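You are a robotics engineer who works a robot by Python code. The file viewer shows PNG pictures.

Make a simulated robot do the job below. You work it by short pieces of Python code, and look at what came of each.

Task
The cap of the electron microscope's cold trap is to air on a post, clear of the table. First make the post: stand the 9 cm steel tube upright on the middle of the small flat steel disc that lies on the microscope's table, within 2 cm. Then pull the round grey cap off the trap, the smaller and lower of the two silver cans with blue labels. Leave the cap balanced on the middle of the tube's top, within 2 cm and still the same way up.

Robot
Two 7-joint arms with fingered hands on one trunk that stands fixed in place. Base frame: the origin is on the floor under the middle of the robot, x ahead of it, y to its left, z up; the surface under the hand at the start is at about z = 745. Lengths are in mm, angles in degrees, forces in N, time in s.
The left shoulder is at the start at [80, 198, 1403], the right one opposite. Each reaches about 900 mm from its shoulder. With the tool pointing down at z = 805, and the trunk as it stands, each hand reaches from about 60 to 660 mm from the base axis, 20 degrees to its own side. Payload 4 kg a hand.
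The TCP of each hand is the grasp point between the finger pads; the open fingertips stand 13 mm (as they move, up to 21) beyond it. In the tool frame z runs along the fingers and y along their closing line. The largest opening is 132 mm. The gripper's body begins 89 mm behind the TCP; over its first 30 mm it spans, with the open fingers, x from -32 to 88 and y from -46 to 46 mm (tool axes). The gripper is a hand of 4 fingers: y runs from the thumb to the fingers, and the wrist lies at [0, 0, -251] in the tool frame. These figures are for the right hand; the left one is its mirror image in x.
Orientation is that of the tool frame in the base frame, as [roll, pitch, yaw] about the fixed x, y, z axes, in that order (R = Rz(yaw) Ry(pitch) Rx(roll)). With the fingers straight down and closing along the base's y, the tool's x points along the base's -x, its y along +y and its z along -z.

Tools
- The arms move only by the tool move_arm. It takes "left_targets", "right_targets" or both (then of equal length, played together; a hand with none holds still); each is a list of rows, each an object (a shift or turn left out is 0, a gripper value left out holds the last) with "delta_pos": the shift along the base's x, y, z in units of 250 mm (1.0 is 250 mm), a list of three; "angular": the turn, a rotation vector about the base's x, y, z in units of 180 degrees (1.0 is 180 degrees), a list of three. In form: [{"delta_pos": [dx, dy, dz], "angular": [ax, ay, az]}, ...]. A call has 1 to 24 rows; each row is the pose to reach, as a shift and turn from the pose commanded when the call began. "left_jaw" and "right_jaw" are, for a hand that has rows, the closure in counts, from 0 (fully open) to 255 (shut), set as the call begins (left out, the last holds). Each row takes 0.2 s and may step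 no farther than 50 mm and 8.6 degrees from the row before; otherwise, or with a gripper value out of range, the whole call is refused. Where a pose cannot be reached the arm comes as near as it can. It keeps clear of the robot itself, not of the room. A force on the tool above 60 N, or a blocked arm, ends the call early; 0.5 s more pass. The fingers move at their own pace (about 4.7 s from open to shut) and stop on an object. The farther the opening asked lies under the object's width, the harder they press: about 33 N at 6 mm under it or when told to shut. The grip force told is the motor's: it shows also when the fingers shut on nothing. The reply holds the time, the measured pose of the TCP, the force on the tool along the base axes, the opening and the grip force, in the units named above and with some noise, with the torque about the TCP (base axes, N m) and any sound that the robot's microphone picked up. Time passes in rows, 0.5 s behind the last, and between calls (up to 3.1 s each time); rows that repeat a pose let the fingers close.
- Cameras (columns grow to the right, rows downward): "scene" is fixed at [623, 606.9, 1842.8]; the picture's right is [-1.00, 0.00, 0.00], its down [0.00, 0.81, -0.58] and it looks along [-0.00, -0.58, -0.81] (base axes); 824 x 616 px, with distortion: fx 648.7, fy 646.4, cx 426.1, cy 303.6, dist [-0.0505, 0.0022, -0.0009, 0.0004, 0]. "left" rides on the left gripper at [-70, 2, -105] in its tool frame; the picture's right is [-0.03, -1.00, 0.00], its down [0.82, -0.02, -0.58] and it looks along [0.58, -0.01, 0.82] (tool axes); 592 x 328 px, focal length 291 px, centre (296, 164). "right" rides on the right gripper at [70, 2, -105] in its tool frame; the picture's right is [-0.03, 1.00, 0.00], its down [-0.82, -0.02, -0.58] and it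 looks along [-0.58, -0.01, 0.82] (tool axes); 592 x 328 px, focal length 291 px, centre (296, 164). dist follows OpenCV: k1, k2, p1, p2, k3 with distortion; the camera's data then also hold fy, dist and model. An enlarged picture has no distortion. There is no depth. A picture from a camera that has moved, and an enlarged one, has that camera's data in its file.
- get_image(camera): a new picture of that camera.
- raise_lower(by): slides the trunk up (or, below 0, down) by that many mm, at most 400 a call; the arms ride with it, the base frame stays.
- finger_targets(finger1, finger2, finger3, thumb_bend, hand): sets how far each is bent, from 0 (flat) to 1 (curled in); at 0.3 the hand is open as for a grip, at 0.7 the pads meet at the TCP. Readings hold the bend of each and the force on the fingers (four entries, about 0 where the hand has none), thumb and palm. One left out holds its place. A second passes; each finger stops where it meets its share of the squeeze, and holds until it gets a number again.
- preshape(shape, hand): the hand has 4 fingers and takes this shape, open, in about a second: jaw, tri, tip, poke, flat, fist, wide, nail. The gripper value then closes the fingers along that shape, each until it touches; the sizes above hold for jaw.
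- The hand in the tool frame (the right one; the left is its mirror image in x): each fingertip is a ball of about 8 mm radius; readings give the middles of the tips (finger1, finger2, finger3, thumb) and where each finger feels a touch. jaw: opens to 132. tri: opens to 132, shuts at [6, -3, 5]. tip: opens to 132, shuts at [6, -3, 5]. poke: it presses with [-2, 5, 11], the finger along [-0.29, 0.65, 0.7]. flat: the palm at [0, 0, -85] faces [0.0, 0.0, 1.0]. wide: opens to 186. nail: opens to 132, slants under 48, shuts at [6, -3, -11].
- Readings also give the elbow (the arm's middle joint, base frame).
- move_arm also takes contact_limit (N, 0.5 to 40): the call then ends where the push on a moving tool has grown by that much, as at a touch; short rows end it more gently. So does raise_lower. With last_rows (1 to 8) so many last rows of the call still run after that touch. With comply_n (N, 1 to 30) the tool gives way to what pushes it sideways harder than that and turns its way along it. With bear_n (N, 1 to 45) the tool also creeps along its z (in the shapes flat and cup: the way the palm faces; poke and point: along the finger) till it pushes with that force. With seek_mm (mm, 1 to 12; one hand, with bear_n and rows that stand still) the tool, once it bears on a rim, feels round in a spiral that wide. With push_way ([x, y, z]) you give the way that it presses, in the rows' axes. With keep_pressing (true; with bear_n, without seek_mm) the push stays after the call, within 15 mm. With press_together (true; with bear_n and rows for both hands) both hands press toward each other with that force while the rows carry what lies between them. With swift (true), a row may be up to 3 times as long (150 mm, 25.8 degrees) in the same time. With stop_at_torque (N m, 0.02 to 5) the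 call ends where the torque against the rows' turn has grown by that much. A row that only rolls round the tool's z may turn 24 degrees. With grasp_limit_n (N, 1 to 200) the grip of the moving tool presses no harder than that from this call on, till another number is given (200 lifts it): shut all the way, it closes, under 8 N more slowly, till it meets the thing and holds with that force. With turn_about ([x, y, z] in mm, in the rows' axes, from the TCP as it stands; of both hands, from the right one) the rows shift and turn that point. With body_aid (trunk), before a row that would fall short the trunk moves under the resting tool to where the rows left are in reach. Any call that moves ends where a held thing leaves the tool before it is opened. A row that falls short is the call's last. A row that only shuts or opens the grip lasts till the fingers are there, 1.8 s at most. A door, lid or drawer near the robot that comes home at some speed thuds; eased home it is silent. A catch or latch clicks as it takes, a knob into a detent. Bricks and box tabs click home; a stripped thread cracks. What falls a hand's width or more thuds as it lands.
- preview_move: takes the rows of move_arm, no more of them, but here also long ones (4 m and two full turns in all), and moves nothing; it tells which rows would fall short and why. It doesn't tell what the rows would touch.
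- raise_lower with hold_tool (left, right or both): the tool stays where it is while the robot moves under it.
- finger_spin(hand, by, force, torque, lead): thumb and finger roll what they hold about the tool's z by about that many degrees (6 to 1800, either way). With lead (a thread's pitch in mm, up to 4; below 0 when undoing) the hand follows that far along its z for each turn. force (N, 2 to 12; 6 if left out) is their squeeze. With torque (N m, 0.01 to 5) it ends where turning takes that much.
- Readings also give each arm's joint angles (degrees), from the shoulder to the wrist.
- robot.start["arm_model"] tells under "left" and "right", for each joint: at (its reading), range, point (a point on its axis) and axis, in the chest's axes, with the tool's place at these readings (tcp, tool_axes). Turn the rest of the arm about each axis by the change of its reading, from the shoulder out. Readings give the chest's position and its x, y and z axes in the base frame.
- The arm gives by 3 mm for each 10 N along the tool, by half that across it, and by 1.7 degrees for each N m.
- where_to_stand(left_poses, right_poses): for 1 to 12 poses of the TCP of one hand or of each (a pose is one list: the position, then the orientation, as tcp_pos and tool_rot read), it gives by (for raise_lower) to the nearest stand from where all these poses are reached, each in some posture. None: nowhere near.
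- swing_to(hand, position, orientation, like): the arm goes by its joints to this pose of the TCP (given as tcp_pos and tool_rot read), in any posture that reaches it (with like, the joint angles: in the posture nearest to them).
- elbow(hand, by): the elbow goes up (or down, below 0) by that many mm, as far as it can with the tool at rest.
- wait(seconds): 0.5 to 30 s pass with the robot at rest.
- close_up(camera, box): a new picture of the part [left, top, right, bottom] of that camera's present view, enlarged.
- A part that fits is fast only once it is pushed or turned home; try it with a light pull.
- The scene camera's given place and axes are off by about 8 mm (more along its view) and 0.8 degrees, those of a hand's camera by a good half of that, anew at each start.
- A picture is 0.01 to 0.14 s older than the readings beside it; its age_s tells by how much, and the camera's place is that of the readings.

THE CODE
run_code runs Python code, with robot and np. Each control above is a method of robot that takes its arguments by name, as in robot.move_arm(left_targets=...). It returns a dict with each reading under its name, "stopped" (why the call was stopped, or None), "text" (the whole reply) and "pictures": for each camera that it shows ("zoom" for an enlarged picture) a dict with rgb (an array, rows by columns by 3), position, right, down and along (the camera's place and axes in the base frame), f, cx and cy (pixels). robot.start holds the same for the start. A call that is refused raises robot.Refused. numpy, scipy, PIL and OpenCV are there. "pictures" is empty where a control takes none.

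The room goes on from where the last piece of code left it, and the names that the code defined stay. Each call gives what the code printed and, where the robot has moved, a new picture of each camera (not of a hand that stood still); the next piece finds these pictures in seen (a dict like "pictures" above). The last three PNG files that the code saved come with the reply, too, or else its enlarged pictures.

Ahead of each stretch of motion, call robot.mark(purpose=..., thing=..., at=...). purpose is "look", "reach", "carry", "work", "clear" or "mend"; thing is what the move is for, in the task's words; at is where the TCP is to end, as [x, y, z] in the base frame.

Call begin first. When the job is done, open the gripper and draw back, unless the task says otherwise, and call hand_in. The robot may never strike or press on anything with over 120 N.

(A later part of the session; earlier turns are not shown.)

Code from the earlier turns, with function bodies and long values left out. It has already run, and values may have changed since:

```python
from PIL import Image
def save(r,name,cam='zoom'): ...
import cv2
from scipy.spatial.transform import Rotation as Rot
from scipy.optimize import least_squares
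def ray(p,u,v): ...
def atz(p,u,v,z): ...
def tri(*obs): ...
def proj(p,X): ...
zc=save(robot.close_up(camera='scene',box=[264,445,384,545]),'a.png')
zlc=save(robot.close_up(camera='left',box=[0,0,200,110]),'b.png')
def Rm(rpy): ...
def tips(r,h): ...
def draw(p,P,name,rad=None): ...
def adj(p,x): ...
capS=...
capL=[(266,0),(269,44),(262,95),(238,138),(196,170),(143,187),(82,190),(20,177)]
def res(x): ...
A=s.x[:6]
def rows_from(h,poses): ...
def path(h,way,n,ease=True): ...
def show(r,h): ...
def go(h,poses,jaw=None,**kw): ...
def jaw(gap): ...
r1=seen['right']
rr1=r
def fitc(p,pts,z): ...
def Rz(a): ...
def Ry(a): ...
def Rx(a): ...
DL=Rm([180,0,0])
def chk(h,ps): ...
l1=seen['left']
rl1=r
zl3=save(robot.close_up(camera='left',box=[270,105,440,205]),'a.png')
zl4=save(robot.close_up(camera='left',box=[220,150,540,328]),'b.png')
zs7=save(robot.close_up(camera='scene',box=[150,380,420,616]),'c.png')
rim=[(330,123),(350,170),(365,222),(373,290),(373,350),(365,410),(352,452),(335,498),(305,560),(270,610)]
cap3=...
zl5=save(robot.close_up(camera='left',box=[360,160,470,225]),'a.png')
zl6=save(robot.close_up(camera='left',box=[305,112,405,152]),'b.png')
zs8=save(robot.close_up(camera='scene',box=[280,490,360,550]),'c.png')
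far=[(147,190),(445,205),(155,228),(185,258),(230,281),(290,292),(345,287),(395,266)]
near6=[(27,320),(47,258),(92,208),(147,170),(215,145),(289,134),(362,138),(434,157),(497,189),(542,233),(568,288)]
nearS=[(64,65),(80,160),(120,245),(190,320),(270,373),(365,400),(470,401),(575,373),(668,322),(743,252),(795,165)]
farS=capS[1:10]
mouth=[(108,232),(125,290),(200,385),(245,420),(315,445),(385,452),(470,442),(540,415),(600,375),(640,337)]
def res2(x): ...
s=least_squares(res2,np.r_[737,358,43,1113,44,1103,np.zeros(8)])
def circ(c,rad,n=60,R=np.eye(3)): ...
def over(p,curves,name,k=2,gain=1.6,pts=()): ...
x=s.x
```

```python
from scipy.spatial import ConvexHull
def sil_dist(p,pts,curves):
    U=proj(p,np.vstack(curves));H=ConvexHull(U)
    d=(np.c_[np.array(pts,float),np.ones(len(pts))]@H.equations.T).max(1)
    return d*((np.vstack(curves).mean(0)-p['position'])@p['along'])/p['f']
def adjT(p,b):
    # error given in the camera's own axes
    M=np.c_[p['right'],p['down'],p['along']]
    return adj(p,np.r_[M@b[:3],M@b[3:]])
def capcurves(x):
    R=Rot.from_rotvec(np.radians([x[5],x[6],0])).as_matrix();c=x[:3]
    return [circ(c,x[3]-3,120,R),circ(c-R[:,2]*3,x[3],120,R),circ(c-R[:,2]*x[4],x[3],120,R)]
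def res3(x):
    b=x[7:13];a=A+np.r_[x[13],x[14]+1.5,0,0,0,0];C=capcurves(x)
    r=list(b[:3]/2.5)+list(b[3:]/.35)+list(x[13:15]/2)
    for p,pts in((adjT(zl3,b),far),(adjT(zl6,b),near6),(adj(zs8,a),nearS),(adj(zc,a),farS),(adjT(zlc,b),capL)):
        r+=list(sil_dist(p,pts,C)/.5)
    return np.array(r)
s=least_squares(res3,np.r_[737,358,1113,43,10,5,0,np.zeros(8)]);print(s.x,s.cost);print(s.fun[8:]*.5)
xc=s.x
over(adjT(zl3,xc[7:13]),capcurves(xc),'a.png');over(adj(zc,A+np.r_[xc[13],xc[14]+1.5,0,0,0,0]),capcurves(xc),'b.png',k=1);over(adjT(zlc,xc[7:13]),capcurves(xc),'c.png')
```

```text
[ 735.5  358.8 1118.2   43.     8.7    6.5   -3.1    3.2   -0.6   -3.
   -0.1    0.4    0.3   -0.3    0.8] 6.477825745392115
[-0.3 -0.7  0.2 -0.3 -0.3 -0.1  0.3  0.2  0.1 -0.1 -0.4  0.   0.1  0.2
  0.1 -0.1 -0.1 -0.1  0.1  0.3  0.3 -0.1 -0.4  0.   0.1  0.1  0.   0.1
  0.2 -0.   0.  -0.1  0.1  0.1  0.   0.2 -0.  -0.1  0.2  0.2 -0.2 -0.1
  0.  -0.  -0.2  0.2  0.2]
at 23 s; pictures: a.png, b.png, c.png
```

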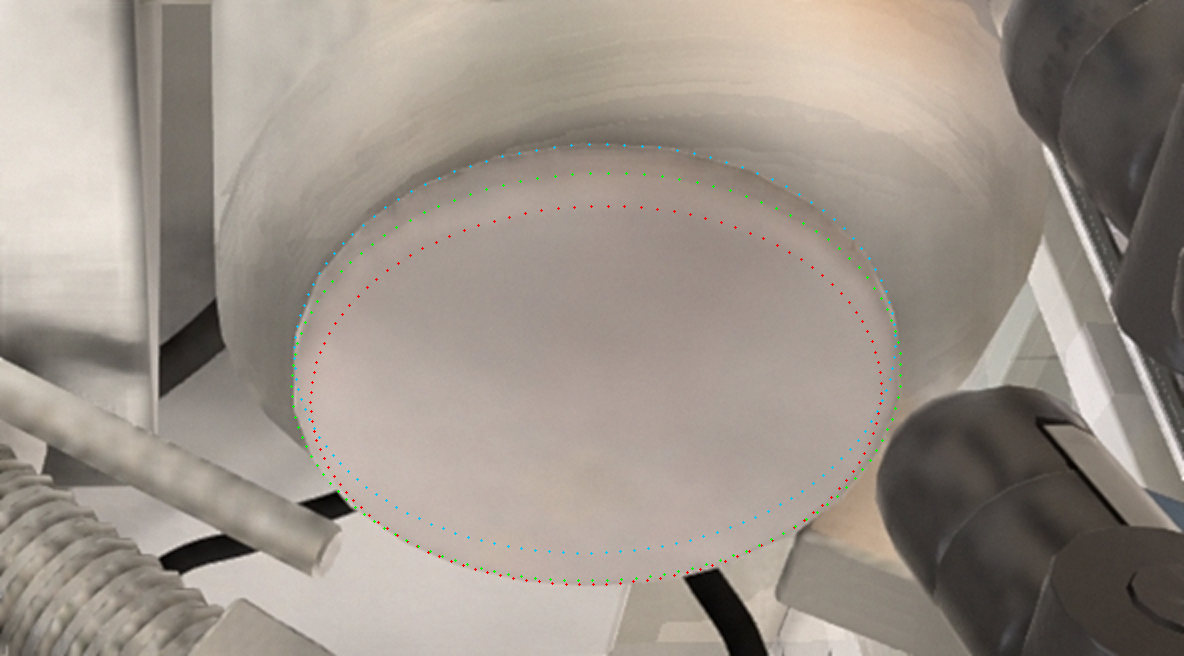

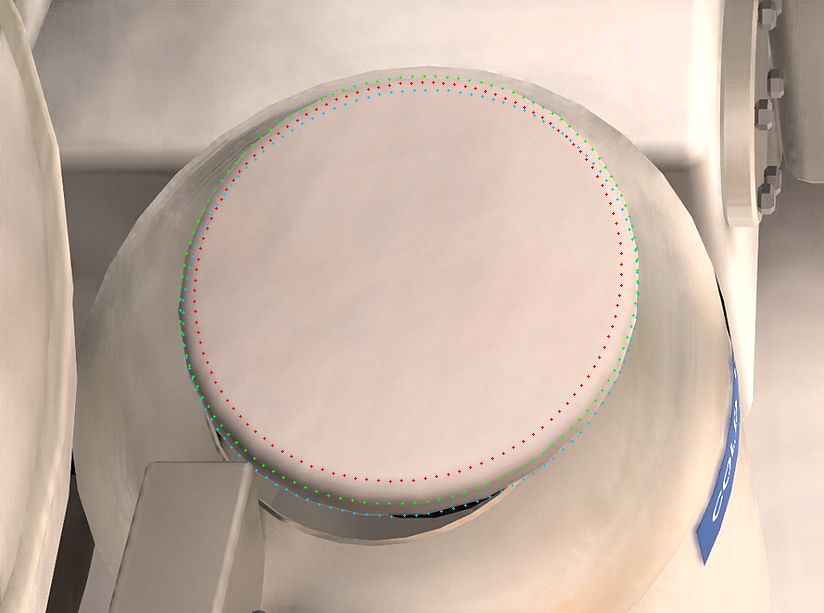

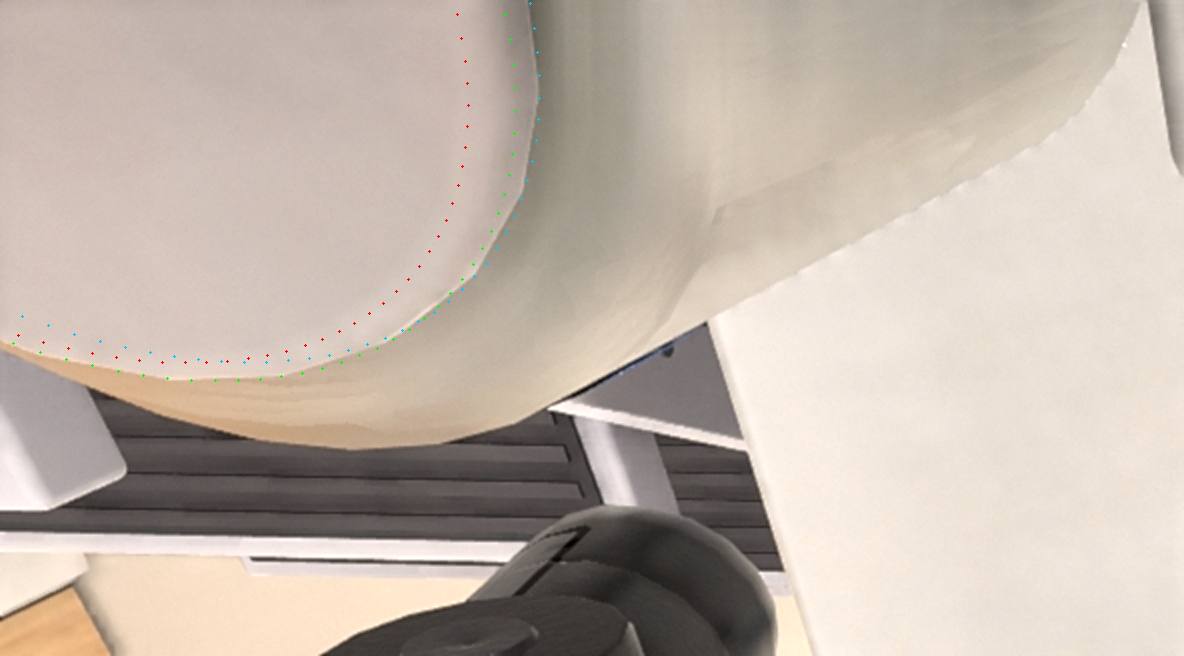

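```python
bL=xc[7:13];A2=A+np.r_[xc[13],xc[14]+1.5,0,0,0,0]
print('bar',tri((adj(zs8,A2),184,316),(adjT(zl5,bL),152,130)),tri((adj(zs8,A2),10,315),(adjT(zl5,bL),135,187)))
# can axis from silhouettes
obs=[(adjT(l1,bL),298,60),(adjT(l1,bL),300,130),(adjT(l1,bL),384,38),(adjT(l1,bL),418,118),(adj(zs7,A2),664,420),(adj(zs7,A2),658,370)]
def rc(c):
    out=[]
    for p,u,v in obs:
        o,d=ray(p,u,v);d2=d[:2]/np.linalg.norm(d[:2]);w=c[:2]-o[:2];out.append(abs(w[0]*d2[1]-w[1]*d2[0])-c[2])
    return out
s=least_squares(rc,[740,365,62]);print('can',s.x,s.fun);cc=s.x
for p,u,v in[(adjT(zl3,bL),108,150),(adjT(zl3,bL),113,180),(adjT(zl3,bL),130,204),(adjT(zl3,bL),149,221),(adj(zc,A2),427,66),(adj(zc,A2),660,172),(adj(zc,A2),170,180)]:
    print([(z,round(float(np.linalg.norm(atz(p,u,v,z)[:2]-cc[:2])))) for z in(1060,1070,1080,1090,1100)])
for z in (1095,1100,1105): print(z,fitc(adj(zs8,A2),mouth,z))
# finger joints in tool frame
def tool_pt(p,rd,h,u,v,xpl):
    R=Rm(rd[h+'_tool_rot']);o,d=ray(p,u,v);o=np.array([70 if h=='right' else -70,2,-105.]);d=R.T@d;return o+d*(xpl-o[0])/d[0]
print('gap69',tool_pt(r1,rr1,'right',468,109,27),tool_pt(r1,rr1,'right',156,122,27),tool_pt(r1,rr1,'right',552,165,28))
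print('gap111',tool_pt(l1,rl1,'left',88,111,-27),tool_pt(l1,rl1,'left',472,117,-27),tool_pt(l1,rl1,'left',35,164,-28))
Rcap=Rot.from_rotvec(np.radians([xc[5],xc[6],0])).as_matrix();n=Rcap[:,2];capc=xc[:3].copy()
for til in(0,4,7,10):
    RG=Rcap@Rz(25)@Ry(-til)@DL
    G=capc-n*3
    print(til,robot.preview_move(left_targets=rows_from('left',[(G-RG[:,2]*45,RG),(G,RG),(G+n*40,RG)]))['text'].split('\n')[0])
```

```text
bar (array([ 761.2,  394.7, 1120.4]), [0.2, 0.2]) (array([ 780.1,  395.1, 1121.7]), [0.0, 0.0])
can [738.2 368.3  60.1] [ 0.1 -0.1 -0.5  0.5 -0.8  0.8]
[(1060, 72), (1070, 67), (1080, 64), (1090, 63), (1100, 63)]
[(1060, 80), (1070, 73), (1080, 67), (1090, 64), (1100, 62)]
[(1060, 86), (1070, 77), (1080, 69), (1090, 63), (1100, 59)]
[(1060, 90), (1070, 80), (1080, 71), (1090, 62), (1100, 56)]
[(1060, 74), (1070, 70), (1080, 66), (1090, 62), (1100, 58)]
[(1060, 67), (1070, 65), (1080, 63), (1090, 61), (1100, 60)]
[(1060, 76), (1070, 72), (1080, 68), (1090, 64), (1100, 60)]
1095 (array([741.4, 366.3,  36.4]), 0.19)
1100 (array([740.6, 367.9,  36.1]), 0.19)
1105 (array([739.8, 369.5,  35.9]), 0.19)
gap69 [ 27.   58.9 -13.9] [ 27.  -45.3 -18.8] [ 28.   62.4 -48. ]
gap111 [-27.   69.7 -16.5] [-27.  -59.3 -14.2] [-28.   63.7 -48. ]
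0 left hand would fall short: row 2 (row 2: the arm is stretched; short by 35.0 mm and 0.0 degrees; another posture of the arm reaches the last pose; with body_aid the robot looks for a place from which the rows are in reach)
4 every row is in reach
7 every row is in reach
10 every row is in reach
at 23 s; pictures: scene
```

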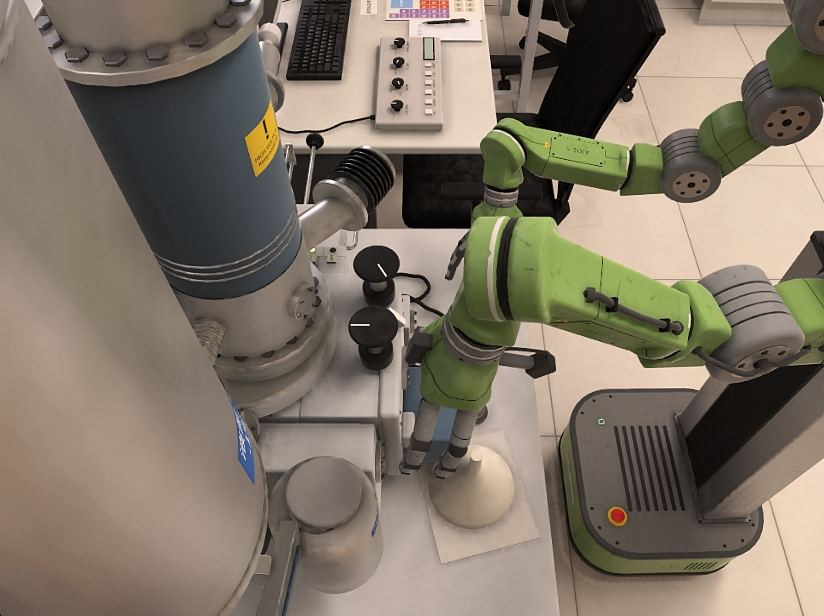

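```python
RG=Rcap@Rz(24)@Ry(-6)@DL
G=capc-n*2.0-(RG[:,2]+n)*5
print(G,Rot.from_matrix(RG).as_euler('xyz',degrees=True))
robot.mark(purpose='reach',thing='round grey cap of the cold trap',at=G.tolist())
r=go('left',path('left',[([690,335,1185],Rcap@Rz(16)@Ry(-9)@DL),(G-RG[:,2]*36,RG)],8))
rl2=r;l2=seen['left'] if 'left' in seen else None
zl7=robot.close_up(camera='left',box=[166,50,426,200])['pictures']['zoom']
over(adjT(zl7,bL),capcurves(xc),'a.png')
zs9=save(robot.close_up(camera='scene',box=[220,400,420,560]),'b.png')
```

```text
[ 735.1  358.8 1116.1] [-175.3  -11.4   23.3]
stopped: None t 24.8
  tcp_pos [727.8, 354.1, 1152.4]
  tool_rot [-175.2, -11.3, 23.3]
  force [-0.1, -0.7, 0.3]
  wrist_torque [0.04, 0.0, -0.01]
  finger_gap 111.1
  grip_force 0.1
  bend [0.36, 0.36, 0.36, 0.37]
  finger forces [0.0, 0.0, 0.0, 0.1, 0.0, 0.1]
  fingertips [[-18.0, 64.1, 5.7], [18.0, 64.0, 4.1], [17.8, -64.2, 5.5], [-17.2, -64.0, 5.6]]
  joint angles [10.9, 61.0, 20.7, 28.1, 129.8, 123.7, 57.9]
  elbow [393.9, 255.7, 1328.7]
  + left joints allow a turn about the tool's z of [240.0, -120.0]
at 25 s; pictures: scene, left, a.png, b.png
```

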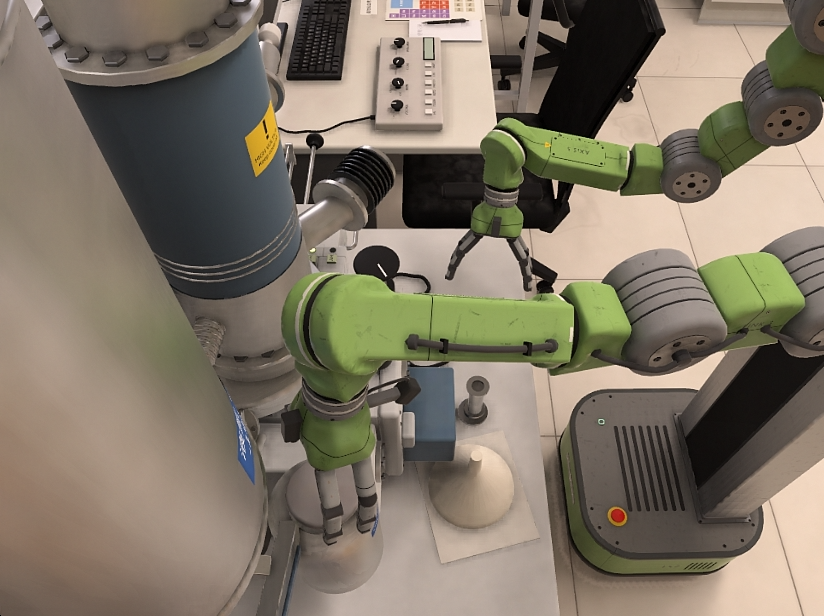

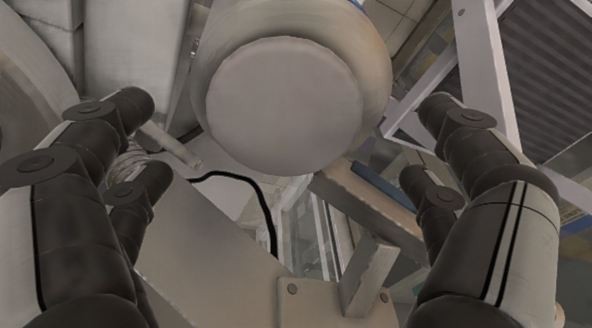

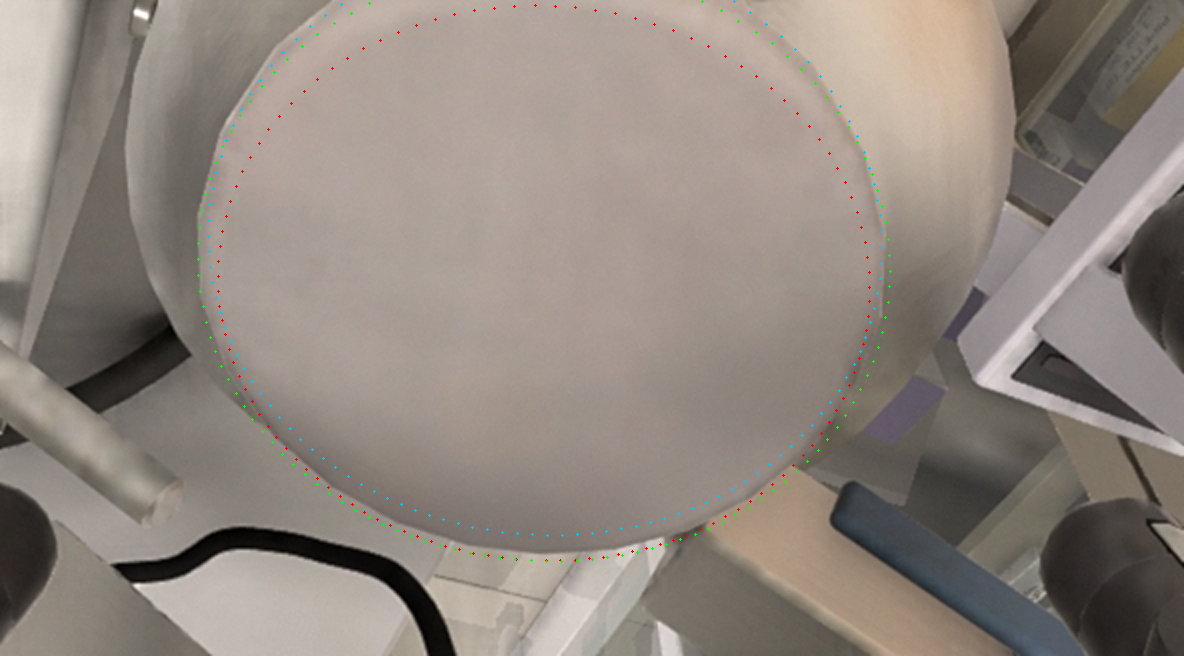

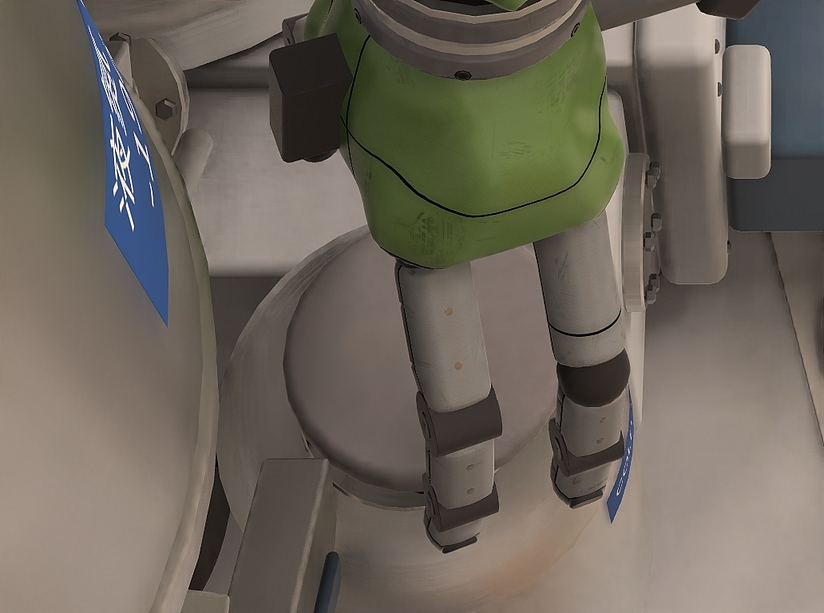

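```python
l2=seen['left']
zl8=robot.close_up(camera='left',box=[145,25,425,185])['pictures']['zoom']
over(adjT(zl8,bL),capcurves(xc),'a.png')
p=adjT(l2,bL);q=dict(p);q['rgb']=cv2.resize(np.clip(p['rgb']*1.7,0,255).astype(np.uint8),None,fx=2,fy=2);q['f']*=2;q['cx']*=2;q['cy']*=2
draw(q,tips(r,'left'),'b.png',8)
draw(adj(zs9,A2),tips(r,'left'),'c.png',8)
```

```text
at 25 s; pictures: a.png, b.png, c.png
```

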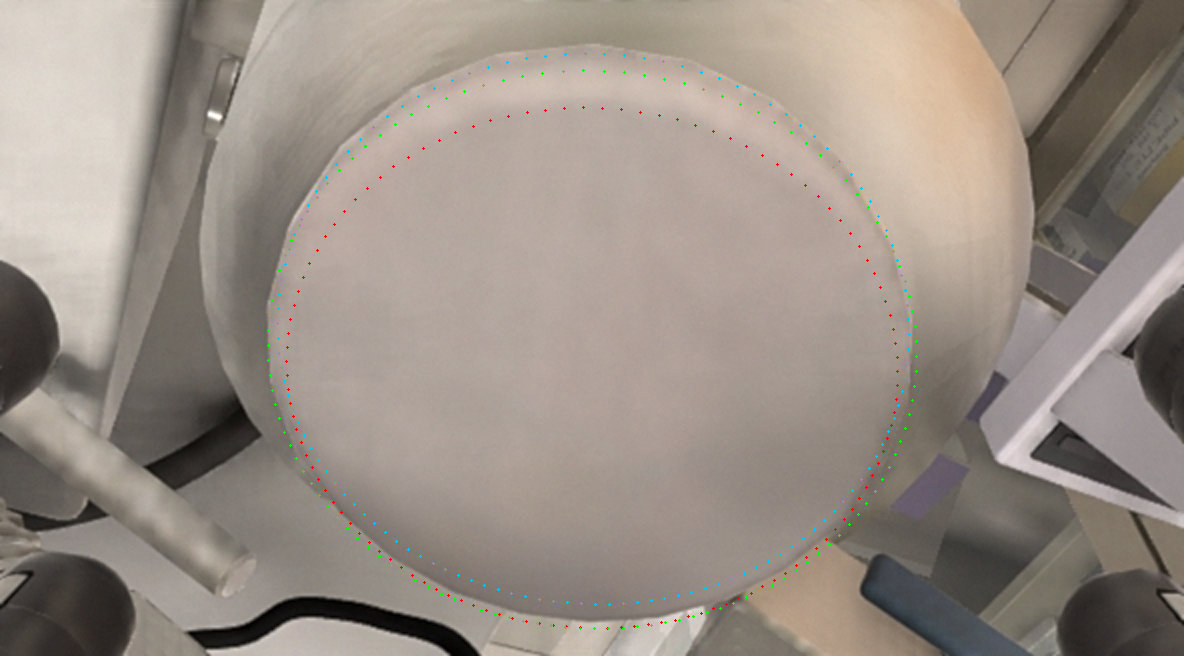

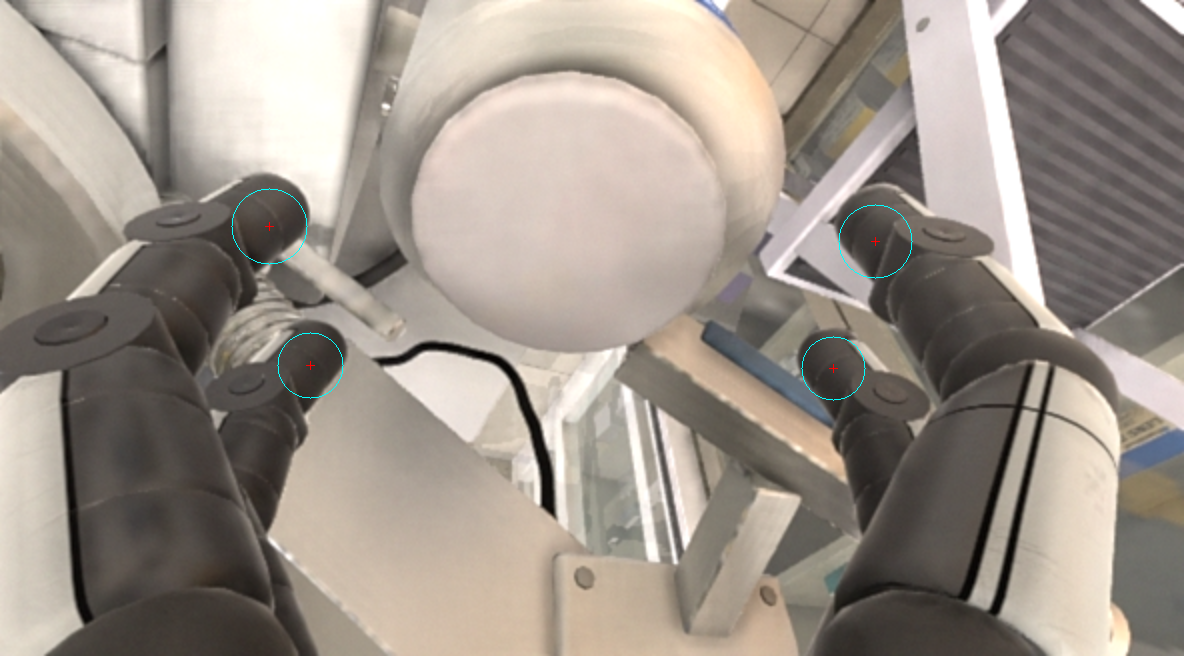

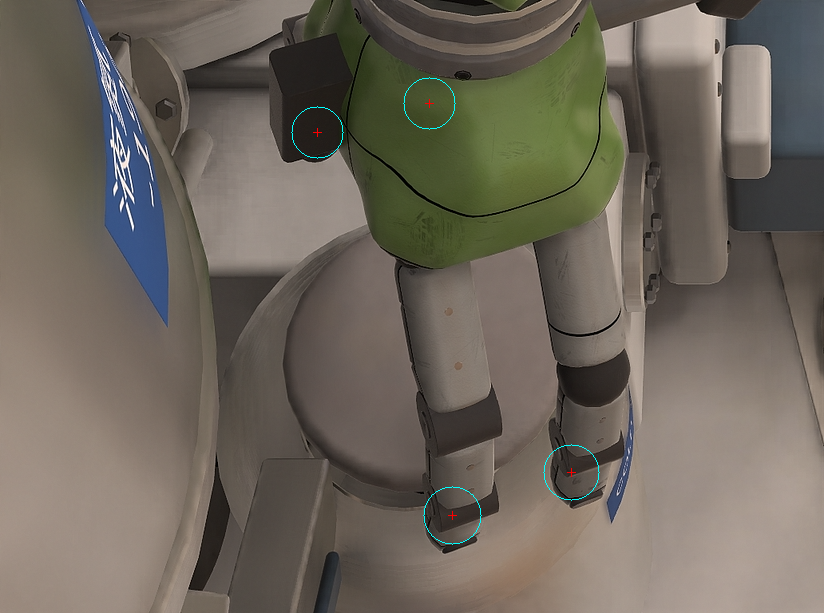

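```python
Rt=Rm(r['left_tool_rot']);tcpc=l2['position']-Rt@[-70,2,-105];print(tcpc)
TP=tcpc+np.array([[-18,63.7,5],[18,63.7,5],[18,-63.7,5],[-18,-63.7,5]])@Rt.T
tobs=np.array([(268,211),(313,353),(831,361),(877,223)])/2
cap8=np.array([(268,325),(287,232),(340,150),(413,88),(500,53),(594,44),(688,59),(774,100),(847,167),(893,250),(913,345),(895,435),(830,535),(720,598),(600,620),(480,608),(380,552),(300,460)])/2
def res4(x):
    b=x[7:13]
    return np.r_[res3(x),((proj(adjT(l2,b),TP)-tobs)/1.5).ravel(),sil_dist(adjT(zl8,b),cap8,capcurves(x))/.5]
s=least_squares(res4,xc);print(s.x,s.cost,s.fun[-26:]);xc2=s.x;bL=xc2[7:13]
```

```text
[ 727.7  354.  1151.7]
[ 735.4  358.4 1119.5   42.8    8.8    6.2   -2.6    3.7    2.6   -3.1
    0.4    0.2    0.5   -0.2   -0.2] 14.44514458716794 [ 0.8  1.7  0.2 -0.  -0.2 -0.6 -1.2  0.9 -0.9  0.1 -0.5  0.   0.2 -0.
  0.1 -0.2 -0.5 -0.3 -0.2 -0.6  0.2 -0.7 -0.6  1.1 -0.1 -0.5]
at 25 s; pictures: none, as the robot has not moved
```

```python
r=go('left',[(G-RG[:,2]*d,RG) for d in(26,14,5,0)],jaw=jaw(100),contact_limit=6)
if not r['stopped']:
    r=go('left',[(G,RG)]*5,jaw=255,grasp_limit_n=24)
zl9=save(robot.close_up(camera='left',box=[110,65,470,265]),'a.png')
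zs10=save(robot.close_up(camera='scene',box=[254,450,394,555]),'b.png')
```

```text
stopped: None t 27.3
  tcp_pos [732.2, 357.9, 1115.7]
  tool_rot [-175.3, -11.4, 23.1]
  force [-0.4, 0.3, 0.4]
  wrist_torque [-0.01, -0.01, -0.02]
  finger_gap 95.6
  grip_force 0.1
  bend [0.4, 0.4, 0.4, 0.42]
  finger forces [0.2, 0.1, 0.0, 0.0, 0.0, 0.0]
  fingertips [[-17.9, 57.9, 4.7], [17.9, 58.1, 5.4], [18.4, -56.9, 4.9], [-17.3, -58.2, 4.2]]
  joint angles [11.3, 61.9, 14.8, 28.8, 133.8, 117.0, 62.0]
  elbow [394.7, 261.7, 1317.2]
  + left joints allow a turn about the tool's z of [240.0, -110.0]
stopped: None t 30.1
  tcp_pos [732.7, 356.6, 1118.4]
  tool_rot [-175.7, -11.4, 23.3]
  force [1.6, -0.8, 3.2]
  wrist_torque [-0.2, -0.09, 0.02]
  finger_gap 68.8
  grip_force 23.9
  bend [0.48, 0.47, 0.49, 0.5]
  finger forces [19.4, 23.0, 20.6, 0.0, 18.1, 0.0]
  fingertips [[-18.5, 44.3, 5.1], [17.9, 46.5, 4.5], [18.7, -43.1, 4.2], [-19.3, -41.0, 4.9]]
  joint angles [11.4, 62.0, 14.9, 28.8, 134.1, 117.1, 61.9]
  elbow [397.2, 259.8, 1319.1]
  + left_mean force [0.56, -0.34, 1.28]
  + left_touch [[-15.4, 44.0, 9.6], [16.8, 42.2, 5.0], [17.0, -39.3, 4.2], [-16.0, -37.6, 5.2]]
  + right_mean force [-0.04, -0.07, -0.09]
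  + left joints allow a turn about the tool's z of [240.0, -110.0]
at 30 s; pictures: scene, left, a.png, b.png
```

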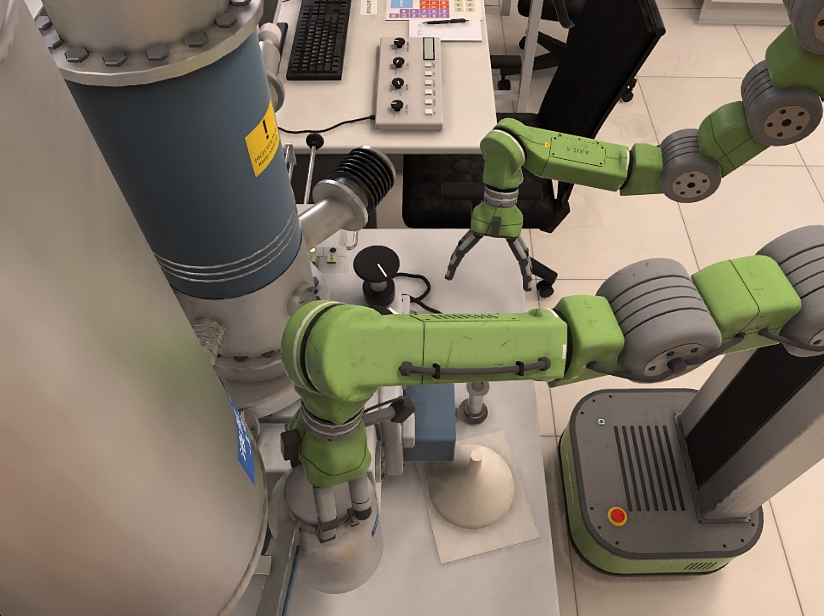

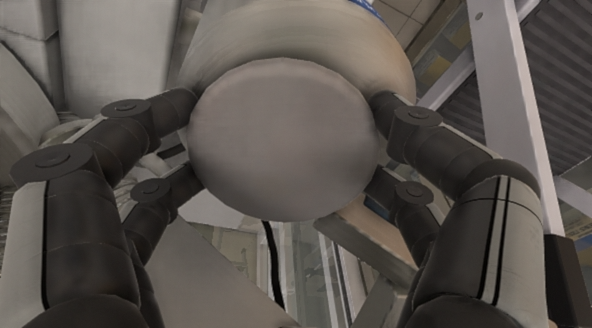

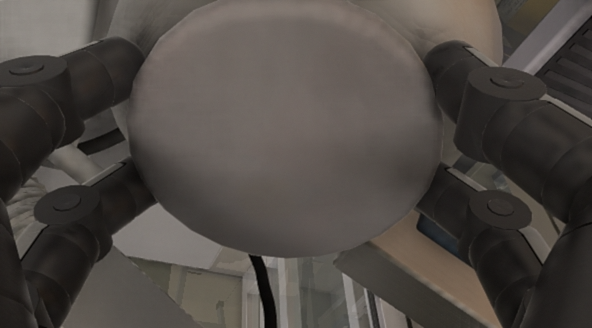

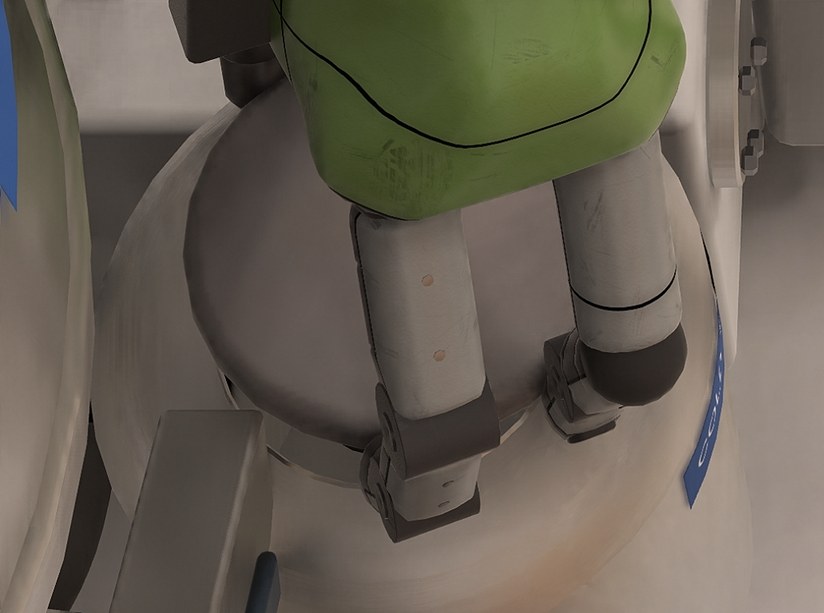

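```python
zl10=robot.close_up(camera='left',box=[115,45,455,235])['pictures']['zoom'];rl3=r
robot.mark(purpose='work',thing='round grey cap of the cold trap',at=(G+[-3,-3,40]).tolist())
r=go('left',[(G+np.array([-.07,-.07,1])*d,RG) for d in(3,8,13,18,24,30,36,40)],contact_limit=20)
print([l for l in r['text'].split('\n') if 'sound' in l or 'hear' in l])
zl11=save(robot.close_up(camera='left',box=[115,0,455,235]),'a.png')
zs11=save(robot.close_up(camera='scene',box=[254,450,394,555]),'b.png')
```

```text
stopped: None t 32.1
  tcp_pos [730.0, 355.5, 1158.2]
  tool_rot [-175.3, -11.2, 23.2]
  force [-0.2, -0.4, 0.2]
  wrist_torque [0.04, -0.02, 0.02]
  finger_gap 68.5
  grip_force 23.5
  bend [0.48, 0.47, 0.49, 0.5]
  finger forces [20.3, 22.1, 21.5, 0.0, 19.0, 0.1]
  fingertips [[-17.7, 44.5, 5.3], [17.9, 46.5, 4.5], [18.7, -43.1, 4.2], [-19.3, -41.0, 4.9]]
  joint angles [11.1, 62.6, 19.4, 27.7, 129.9, 123.6, 57.8]
  elbow [395.3, 259.6, 1338.2]
  + left_touch [[-17.3, 39.5, 5.6], [16.5, 41.2, 4.7], [16.8, -38.9, 5.4], [-17.2, -37.1, 5.1]]
  + left joints allow a turn about the tool's z of [240.0, -120.0]
[]
at 32 s; pictures: scene, left, a.png, b.png
```

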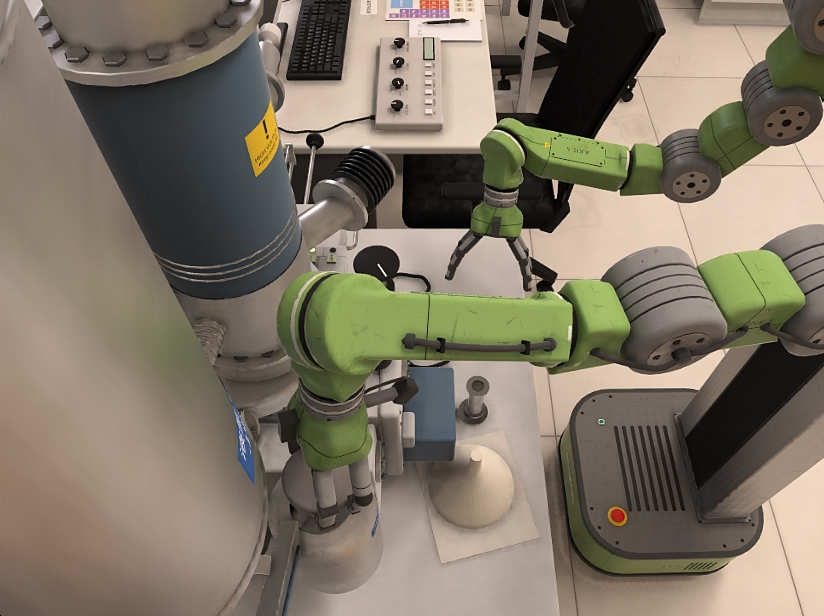

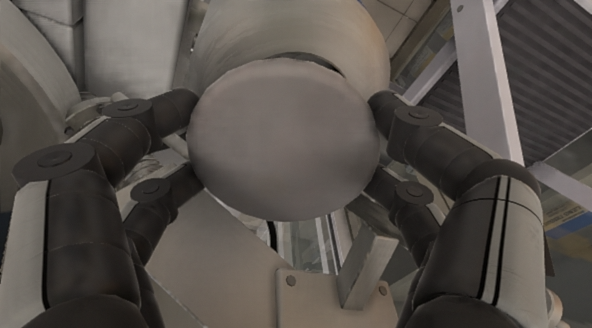

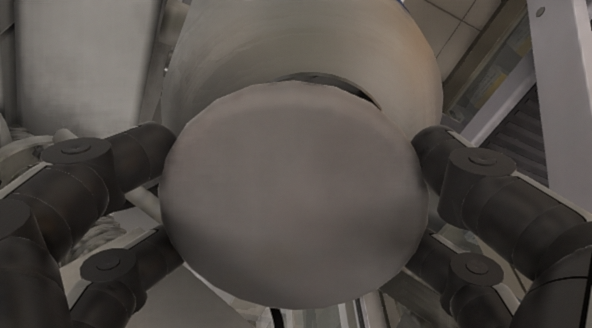

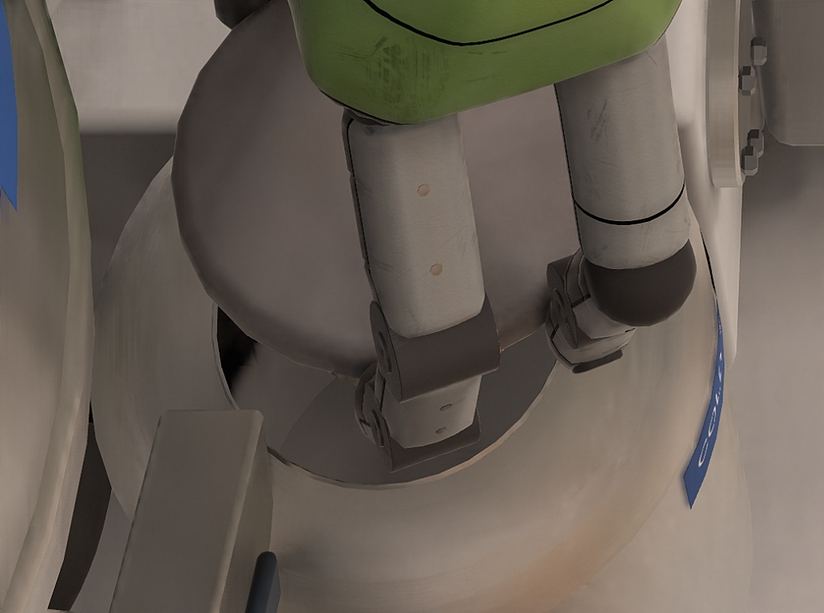

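```python
rl4=r;Rt=Rm(r['left_tool_rot']);tcpc=zl11['position']-Rt@[-70,2,-105];print(tcpc)
zl12=robot.close_up(camera='left',box=[125,50,445,230])['pictures']['zoom']
c11=[(159,185),(164,160),(183,126),(215,100),(254,85),(297,81),(340,89),(378,107),(408,136),(426,173),(428,212),(416,250),(385,285),(340,304),(290,309),(240,298),(200,274),(170,235)]
cS11=[(172,180),(179,122),(199,70),(232,26),(180,240),(204,292),(242,334),(290,362),(335,374),(520,339),(545,322)]
def res5(x):
    y=np.r_[x[:3],42.8,8.8,x[3:5]];C=capcurves(y)
    return np.r_[sil_dist(adjT(zl11,bL),c11,C)/.3,sil_dist(adj(zs11,A2+np.r_[x[5:7],0,0,0,0]),cS11,C)/.3,x[5:7]/1.5]
s=least_squares(res5,[731,355,1160,6,-3,0,0]);print(s.x,s.cost,np.sqrt(np.diag(np.linalg.inv(s.jac.T@s.jac))))
y=np.r_[s.x[:3],42.8,8.8,s.x[3:5]]
over(adjT(zl12,bL),capcurves(y),'a.png')
nc=Rot.from_rotvec(np.radians([*s.x[3:5],0])).as_matrix()[:,2]
c_tool=Rt.T@(s.x[:3]-tcpc);n_tool=Rt.T@nc;print(c_tool,np.degrees(n_tool))
zs12=save(robot.close_up(camera='scene',box=[433,370,513,430]),'b.png')
zr7=save(robot.close_up(camera='right',box=[180,160,450,328]),'c.png')
```

```text
[ 729.1  356.5 1156.9]
[ 732.2  356.  1160.8    8.8   -4.4   -0.6   -0.4] 14.000612526879415 [0.2 0.1 0.3 0.4 0.4 0.2 0.2]
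[ 3.4  1.4 -3.5] [  3.6   1.6 -57.2]
at 32 s; pictures: a.png, b.png, c.png
```

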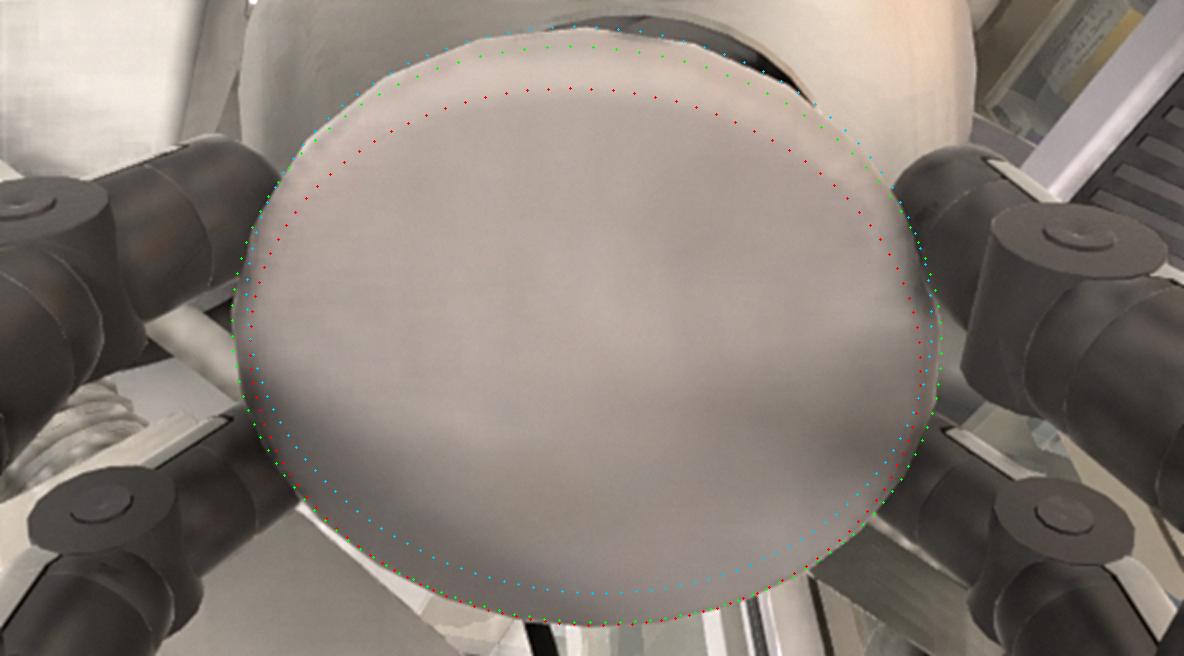

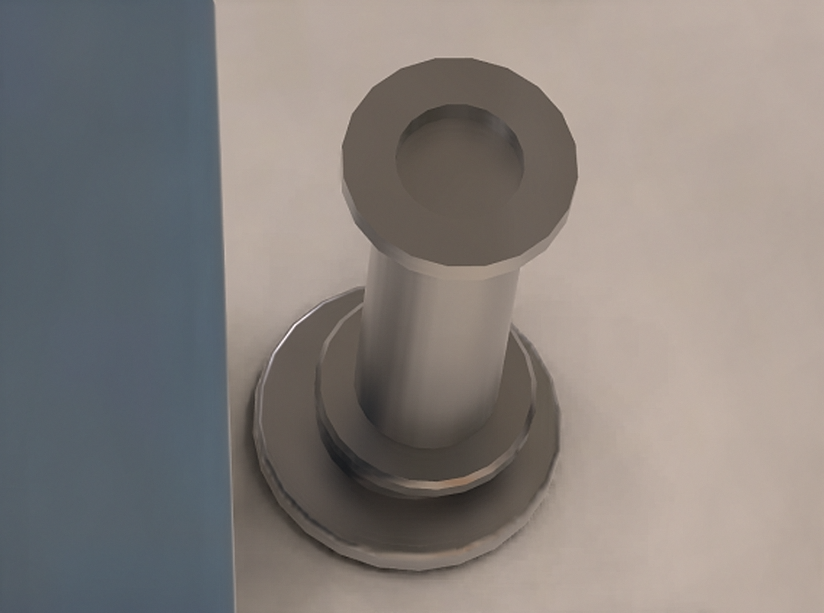

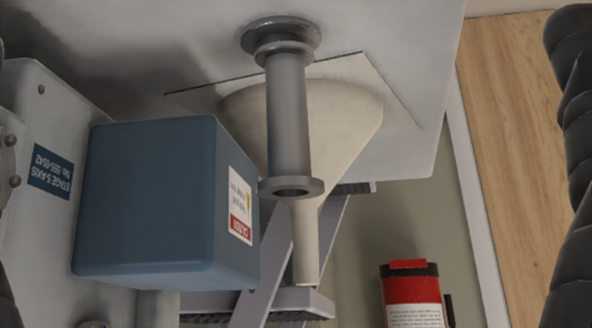

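```python
def level(R,nt):
    v=R@nt;ax=np.cross(v,[0,0,1]);return Rot.from_rotvec(ax/np.linalg.norm(ax)*np.arccos(v[2])).as_matrix()@R
RC=level(DL,n_tool)
print('tube top',atz(adj(zs12,A2),460,162,849))
T=np.array([518,83,922.])-RC@c_tool
ps=path('left',[([700,345,1178],RG),([575,280,1140],level(Rz(15)@DL,n_tool)),([515,130,1010],Rz(3)@RC),(T,RC)],18)
chk('left',ps);print(np.array([p for p,_ in ps]))
tx=robot.preview_move(left_targets=rows_from('left',ps+[(T-[0,0,70],RC)]))['text'];print(tx)
if tx.startswith('every'):
    robot.mark(purpose='carry',thing='round grey cap of the cold trap',at=[519,84,860])
    r=go('left',ps)
    zr8=save(robot.close_up(camera='right',box=[225,220,400,325]),'a.png')
    zs13=save(robot.close_up(camera='scene',box=[423,345,543,435]),'b.png')
```

```text
tube top [527.7  82.3 849. ]
left 36.60996518898921 3.062422144162598
[[ 725.8  354.1 1162.2]
 [ 712.7  349.7 1173.3]
 [ 692.3  342.  1177.8]
 [ 661.1  329.7 1173.4]
 [ 628.5  315.5 1164.9]
 [ 599.   299.7 1153.7]
 [ 577.1  282.4 1141.6]
 [ 562.4  262.5 1128.2]
 [ 548.7  238.5 1111.1]
 [ 536.5  212.1 1091. ]
 [ 526.4  185.3 1068.7]
 [ 519.2  159.8 1044.8]
 [ 515.4  137.6 1020.1]
 [ 515.   119.8  994.5]
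 [ 514.9  104.1  965.7]
 [ 514.9   93.7  942.4]
 [ 514.9   87.3  926.4]
 [ 514.9   84.3  918.3]]
every row is in reach
left fingertips at the last pose, as now bent (base frame): [[495.0, 40.0, 844.0], [531.0, 38.0, 847.0], [531.0, 127.0, 844.0], [494.0, 125.0, 842.0]]
stopped: None t 36.9
  tcp_pos [512.8, 83.4, 918.3]
  tool_rot [178.4, -3.4, 0.0]
  force [-0.5, 0.8, -1.6]
  wrist_torque [0.02, 0.01, -0.02]
  finger_gap 68.5
  grip_force 23.4
  bend [0.49, 0.47, 0.49, 0.5]
  finger forces [20.9, 22.7, 22.1, 0.0, 19.9, 0.1]
  fingertips [[-17.7, 44.5, 5.3], [17.9, 46.5, 4.5], [18.7, -43.1, 4.2], [-19.3, -41.0, 4.9]]
  joint angles [-14.4, -8.3, 54.9, 54.2, 139.8, 119.9, 63.5]
  elbow [197.2, 166.8, 1148.3]
  + left_touch [[-17.0, 38.8, 5.0], [16.4, 40.7, 4.8], [17.3, -38.7, 5.3], [-15.2, -36.2, 5.1]]
  + left joints allow a turn about the tool's z of [240.0, -110.0]
at 37 s; pictures: scene, left, a.png, b.png
```

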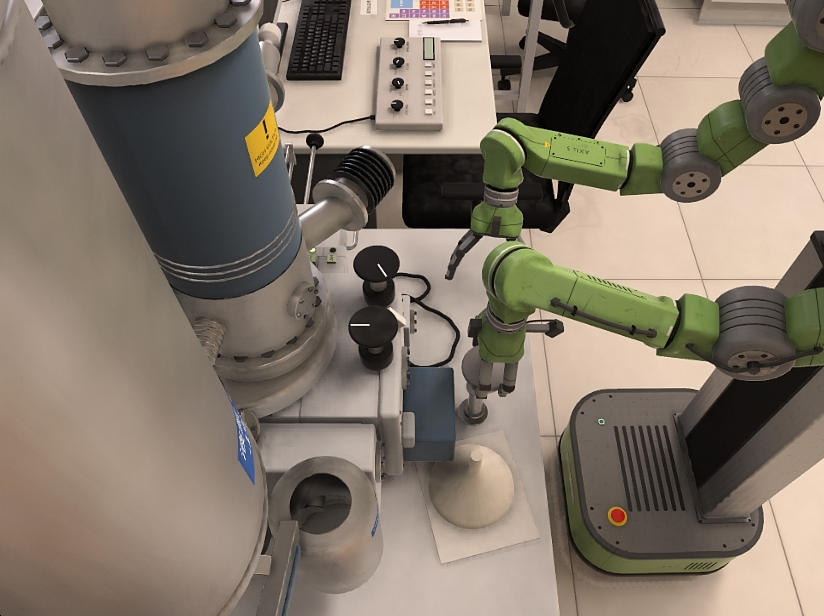

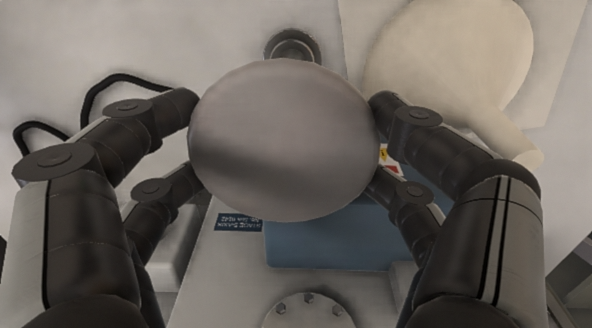

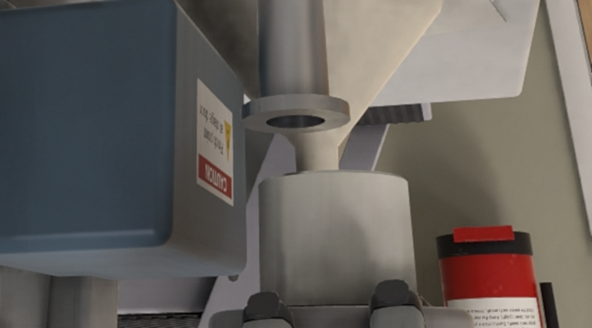

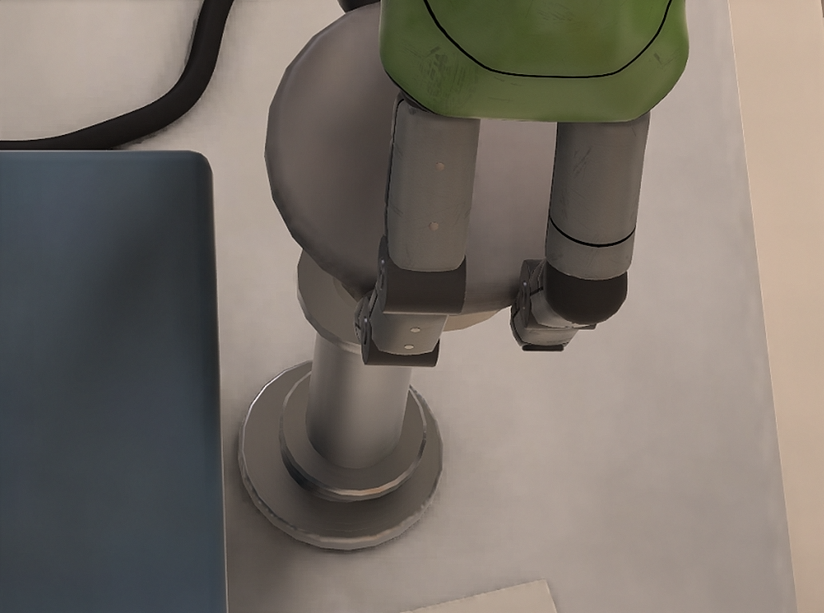

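```python
rl5=r
def aty(p,u,v,y):
    o,d=ray(p,u,v);return o+d*(y-o[1])/d[1]
zr9=robot.close_up(camera='right',box=[270,240,380,320])['pictures']['zoom']
Image.fromarray(cv2.resize(np.clip(zr9['rgb']*1.5,0,255).astype(np.uint8),None,fx=2,fy=2,interpolation=cv2.INTER_CUBIC)).save('a.png')
for nme,u,v in[('tube top c',295,121),('tube L',242,121),('tube R',350,120),('tube low L',256,2),('tube low R',325,2),('plug L bot',259,183),('plug R bot',407,181),('plug L up',261,290),('plug R up',414,279)]:
    print(nme,aty(zr8,u,v,83))
print('box top',aty(zr8,165,243,65),aty(zr8,243,272,199))
Rt=Rm(r['left_tool_rot']);print('cap top',np.array(r['left_tcp_pos'])+Rt@c_tool, seen['left']['position']-Rt@[-70,2,-105])
zl13=robot.close_up(camera='left',box=[125,20,445,230])['pictures']['zoom']
tc=zl13['position']-Rt@[-70,2,-105]
over(adjT(zl13,bL),capcurves(np.r_[tc+Rt@c_tool,42.8,8.8,0,0])+[circ([528,83,763],20),circ([530.5,83,750],28.5)],'b.png')
zs14=robot.close_up(camera='scene',box=[443,350,533,418])['pictures']['zoom']
over(adj(zs14,A2),capcurves(np.r_[tc+Rt@c_tool,42.8,8.8,0,0])+[circ([527.7,82.3,849],20),circ(tc+Rt@c_tool-[0,0,52],27.5)],'c.png',k=1)
```

```text
tube top c [523.6  83.  850.4]
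tube L [543.5  83.  849.4]
tube R [503.4  83.  851.2]
tube low L [537.5  83.  803.8]
tube low R [510.1  83.  806. ]
plug L bot [537.5  83.  871.4]
plug R bot [485.1  83.  872.8]
plug L up [537.4  83.  905.6]
plug R up [485.8  83.  903.4]
box top [566.6  65.  891.9] [567.4 199.  891.3]
cap top [516.   82.1 922. ] [513.8  84.2 917.3]
at 37 s; pictures: a.png, b.png, c.png
```

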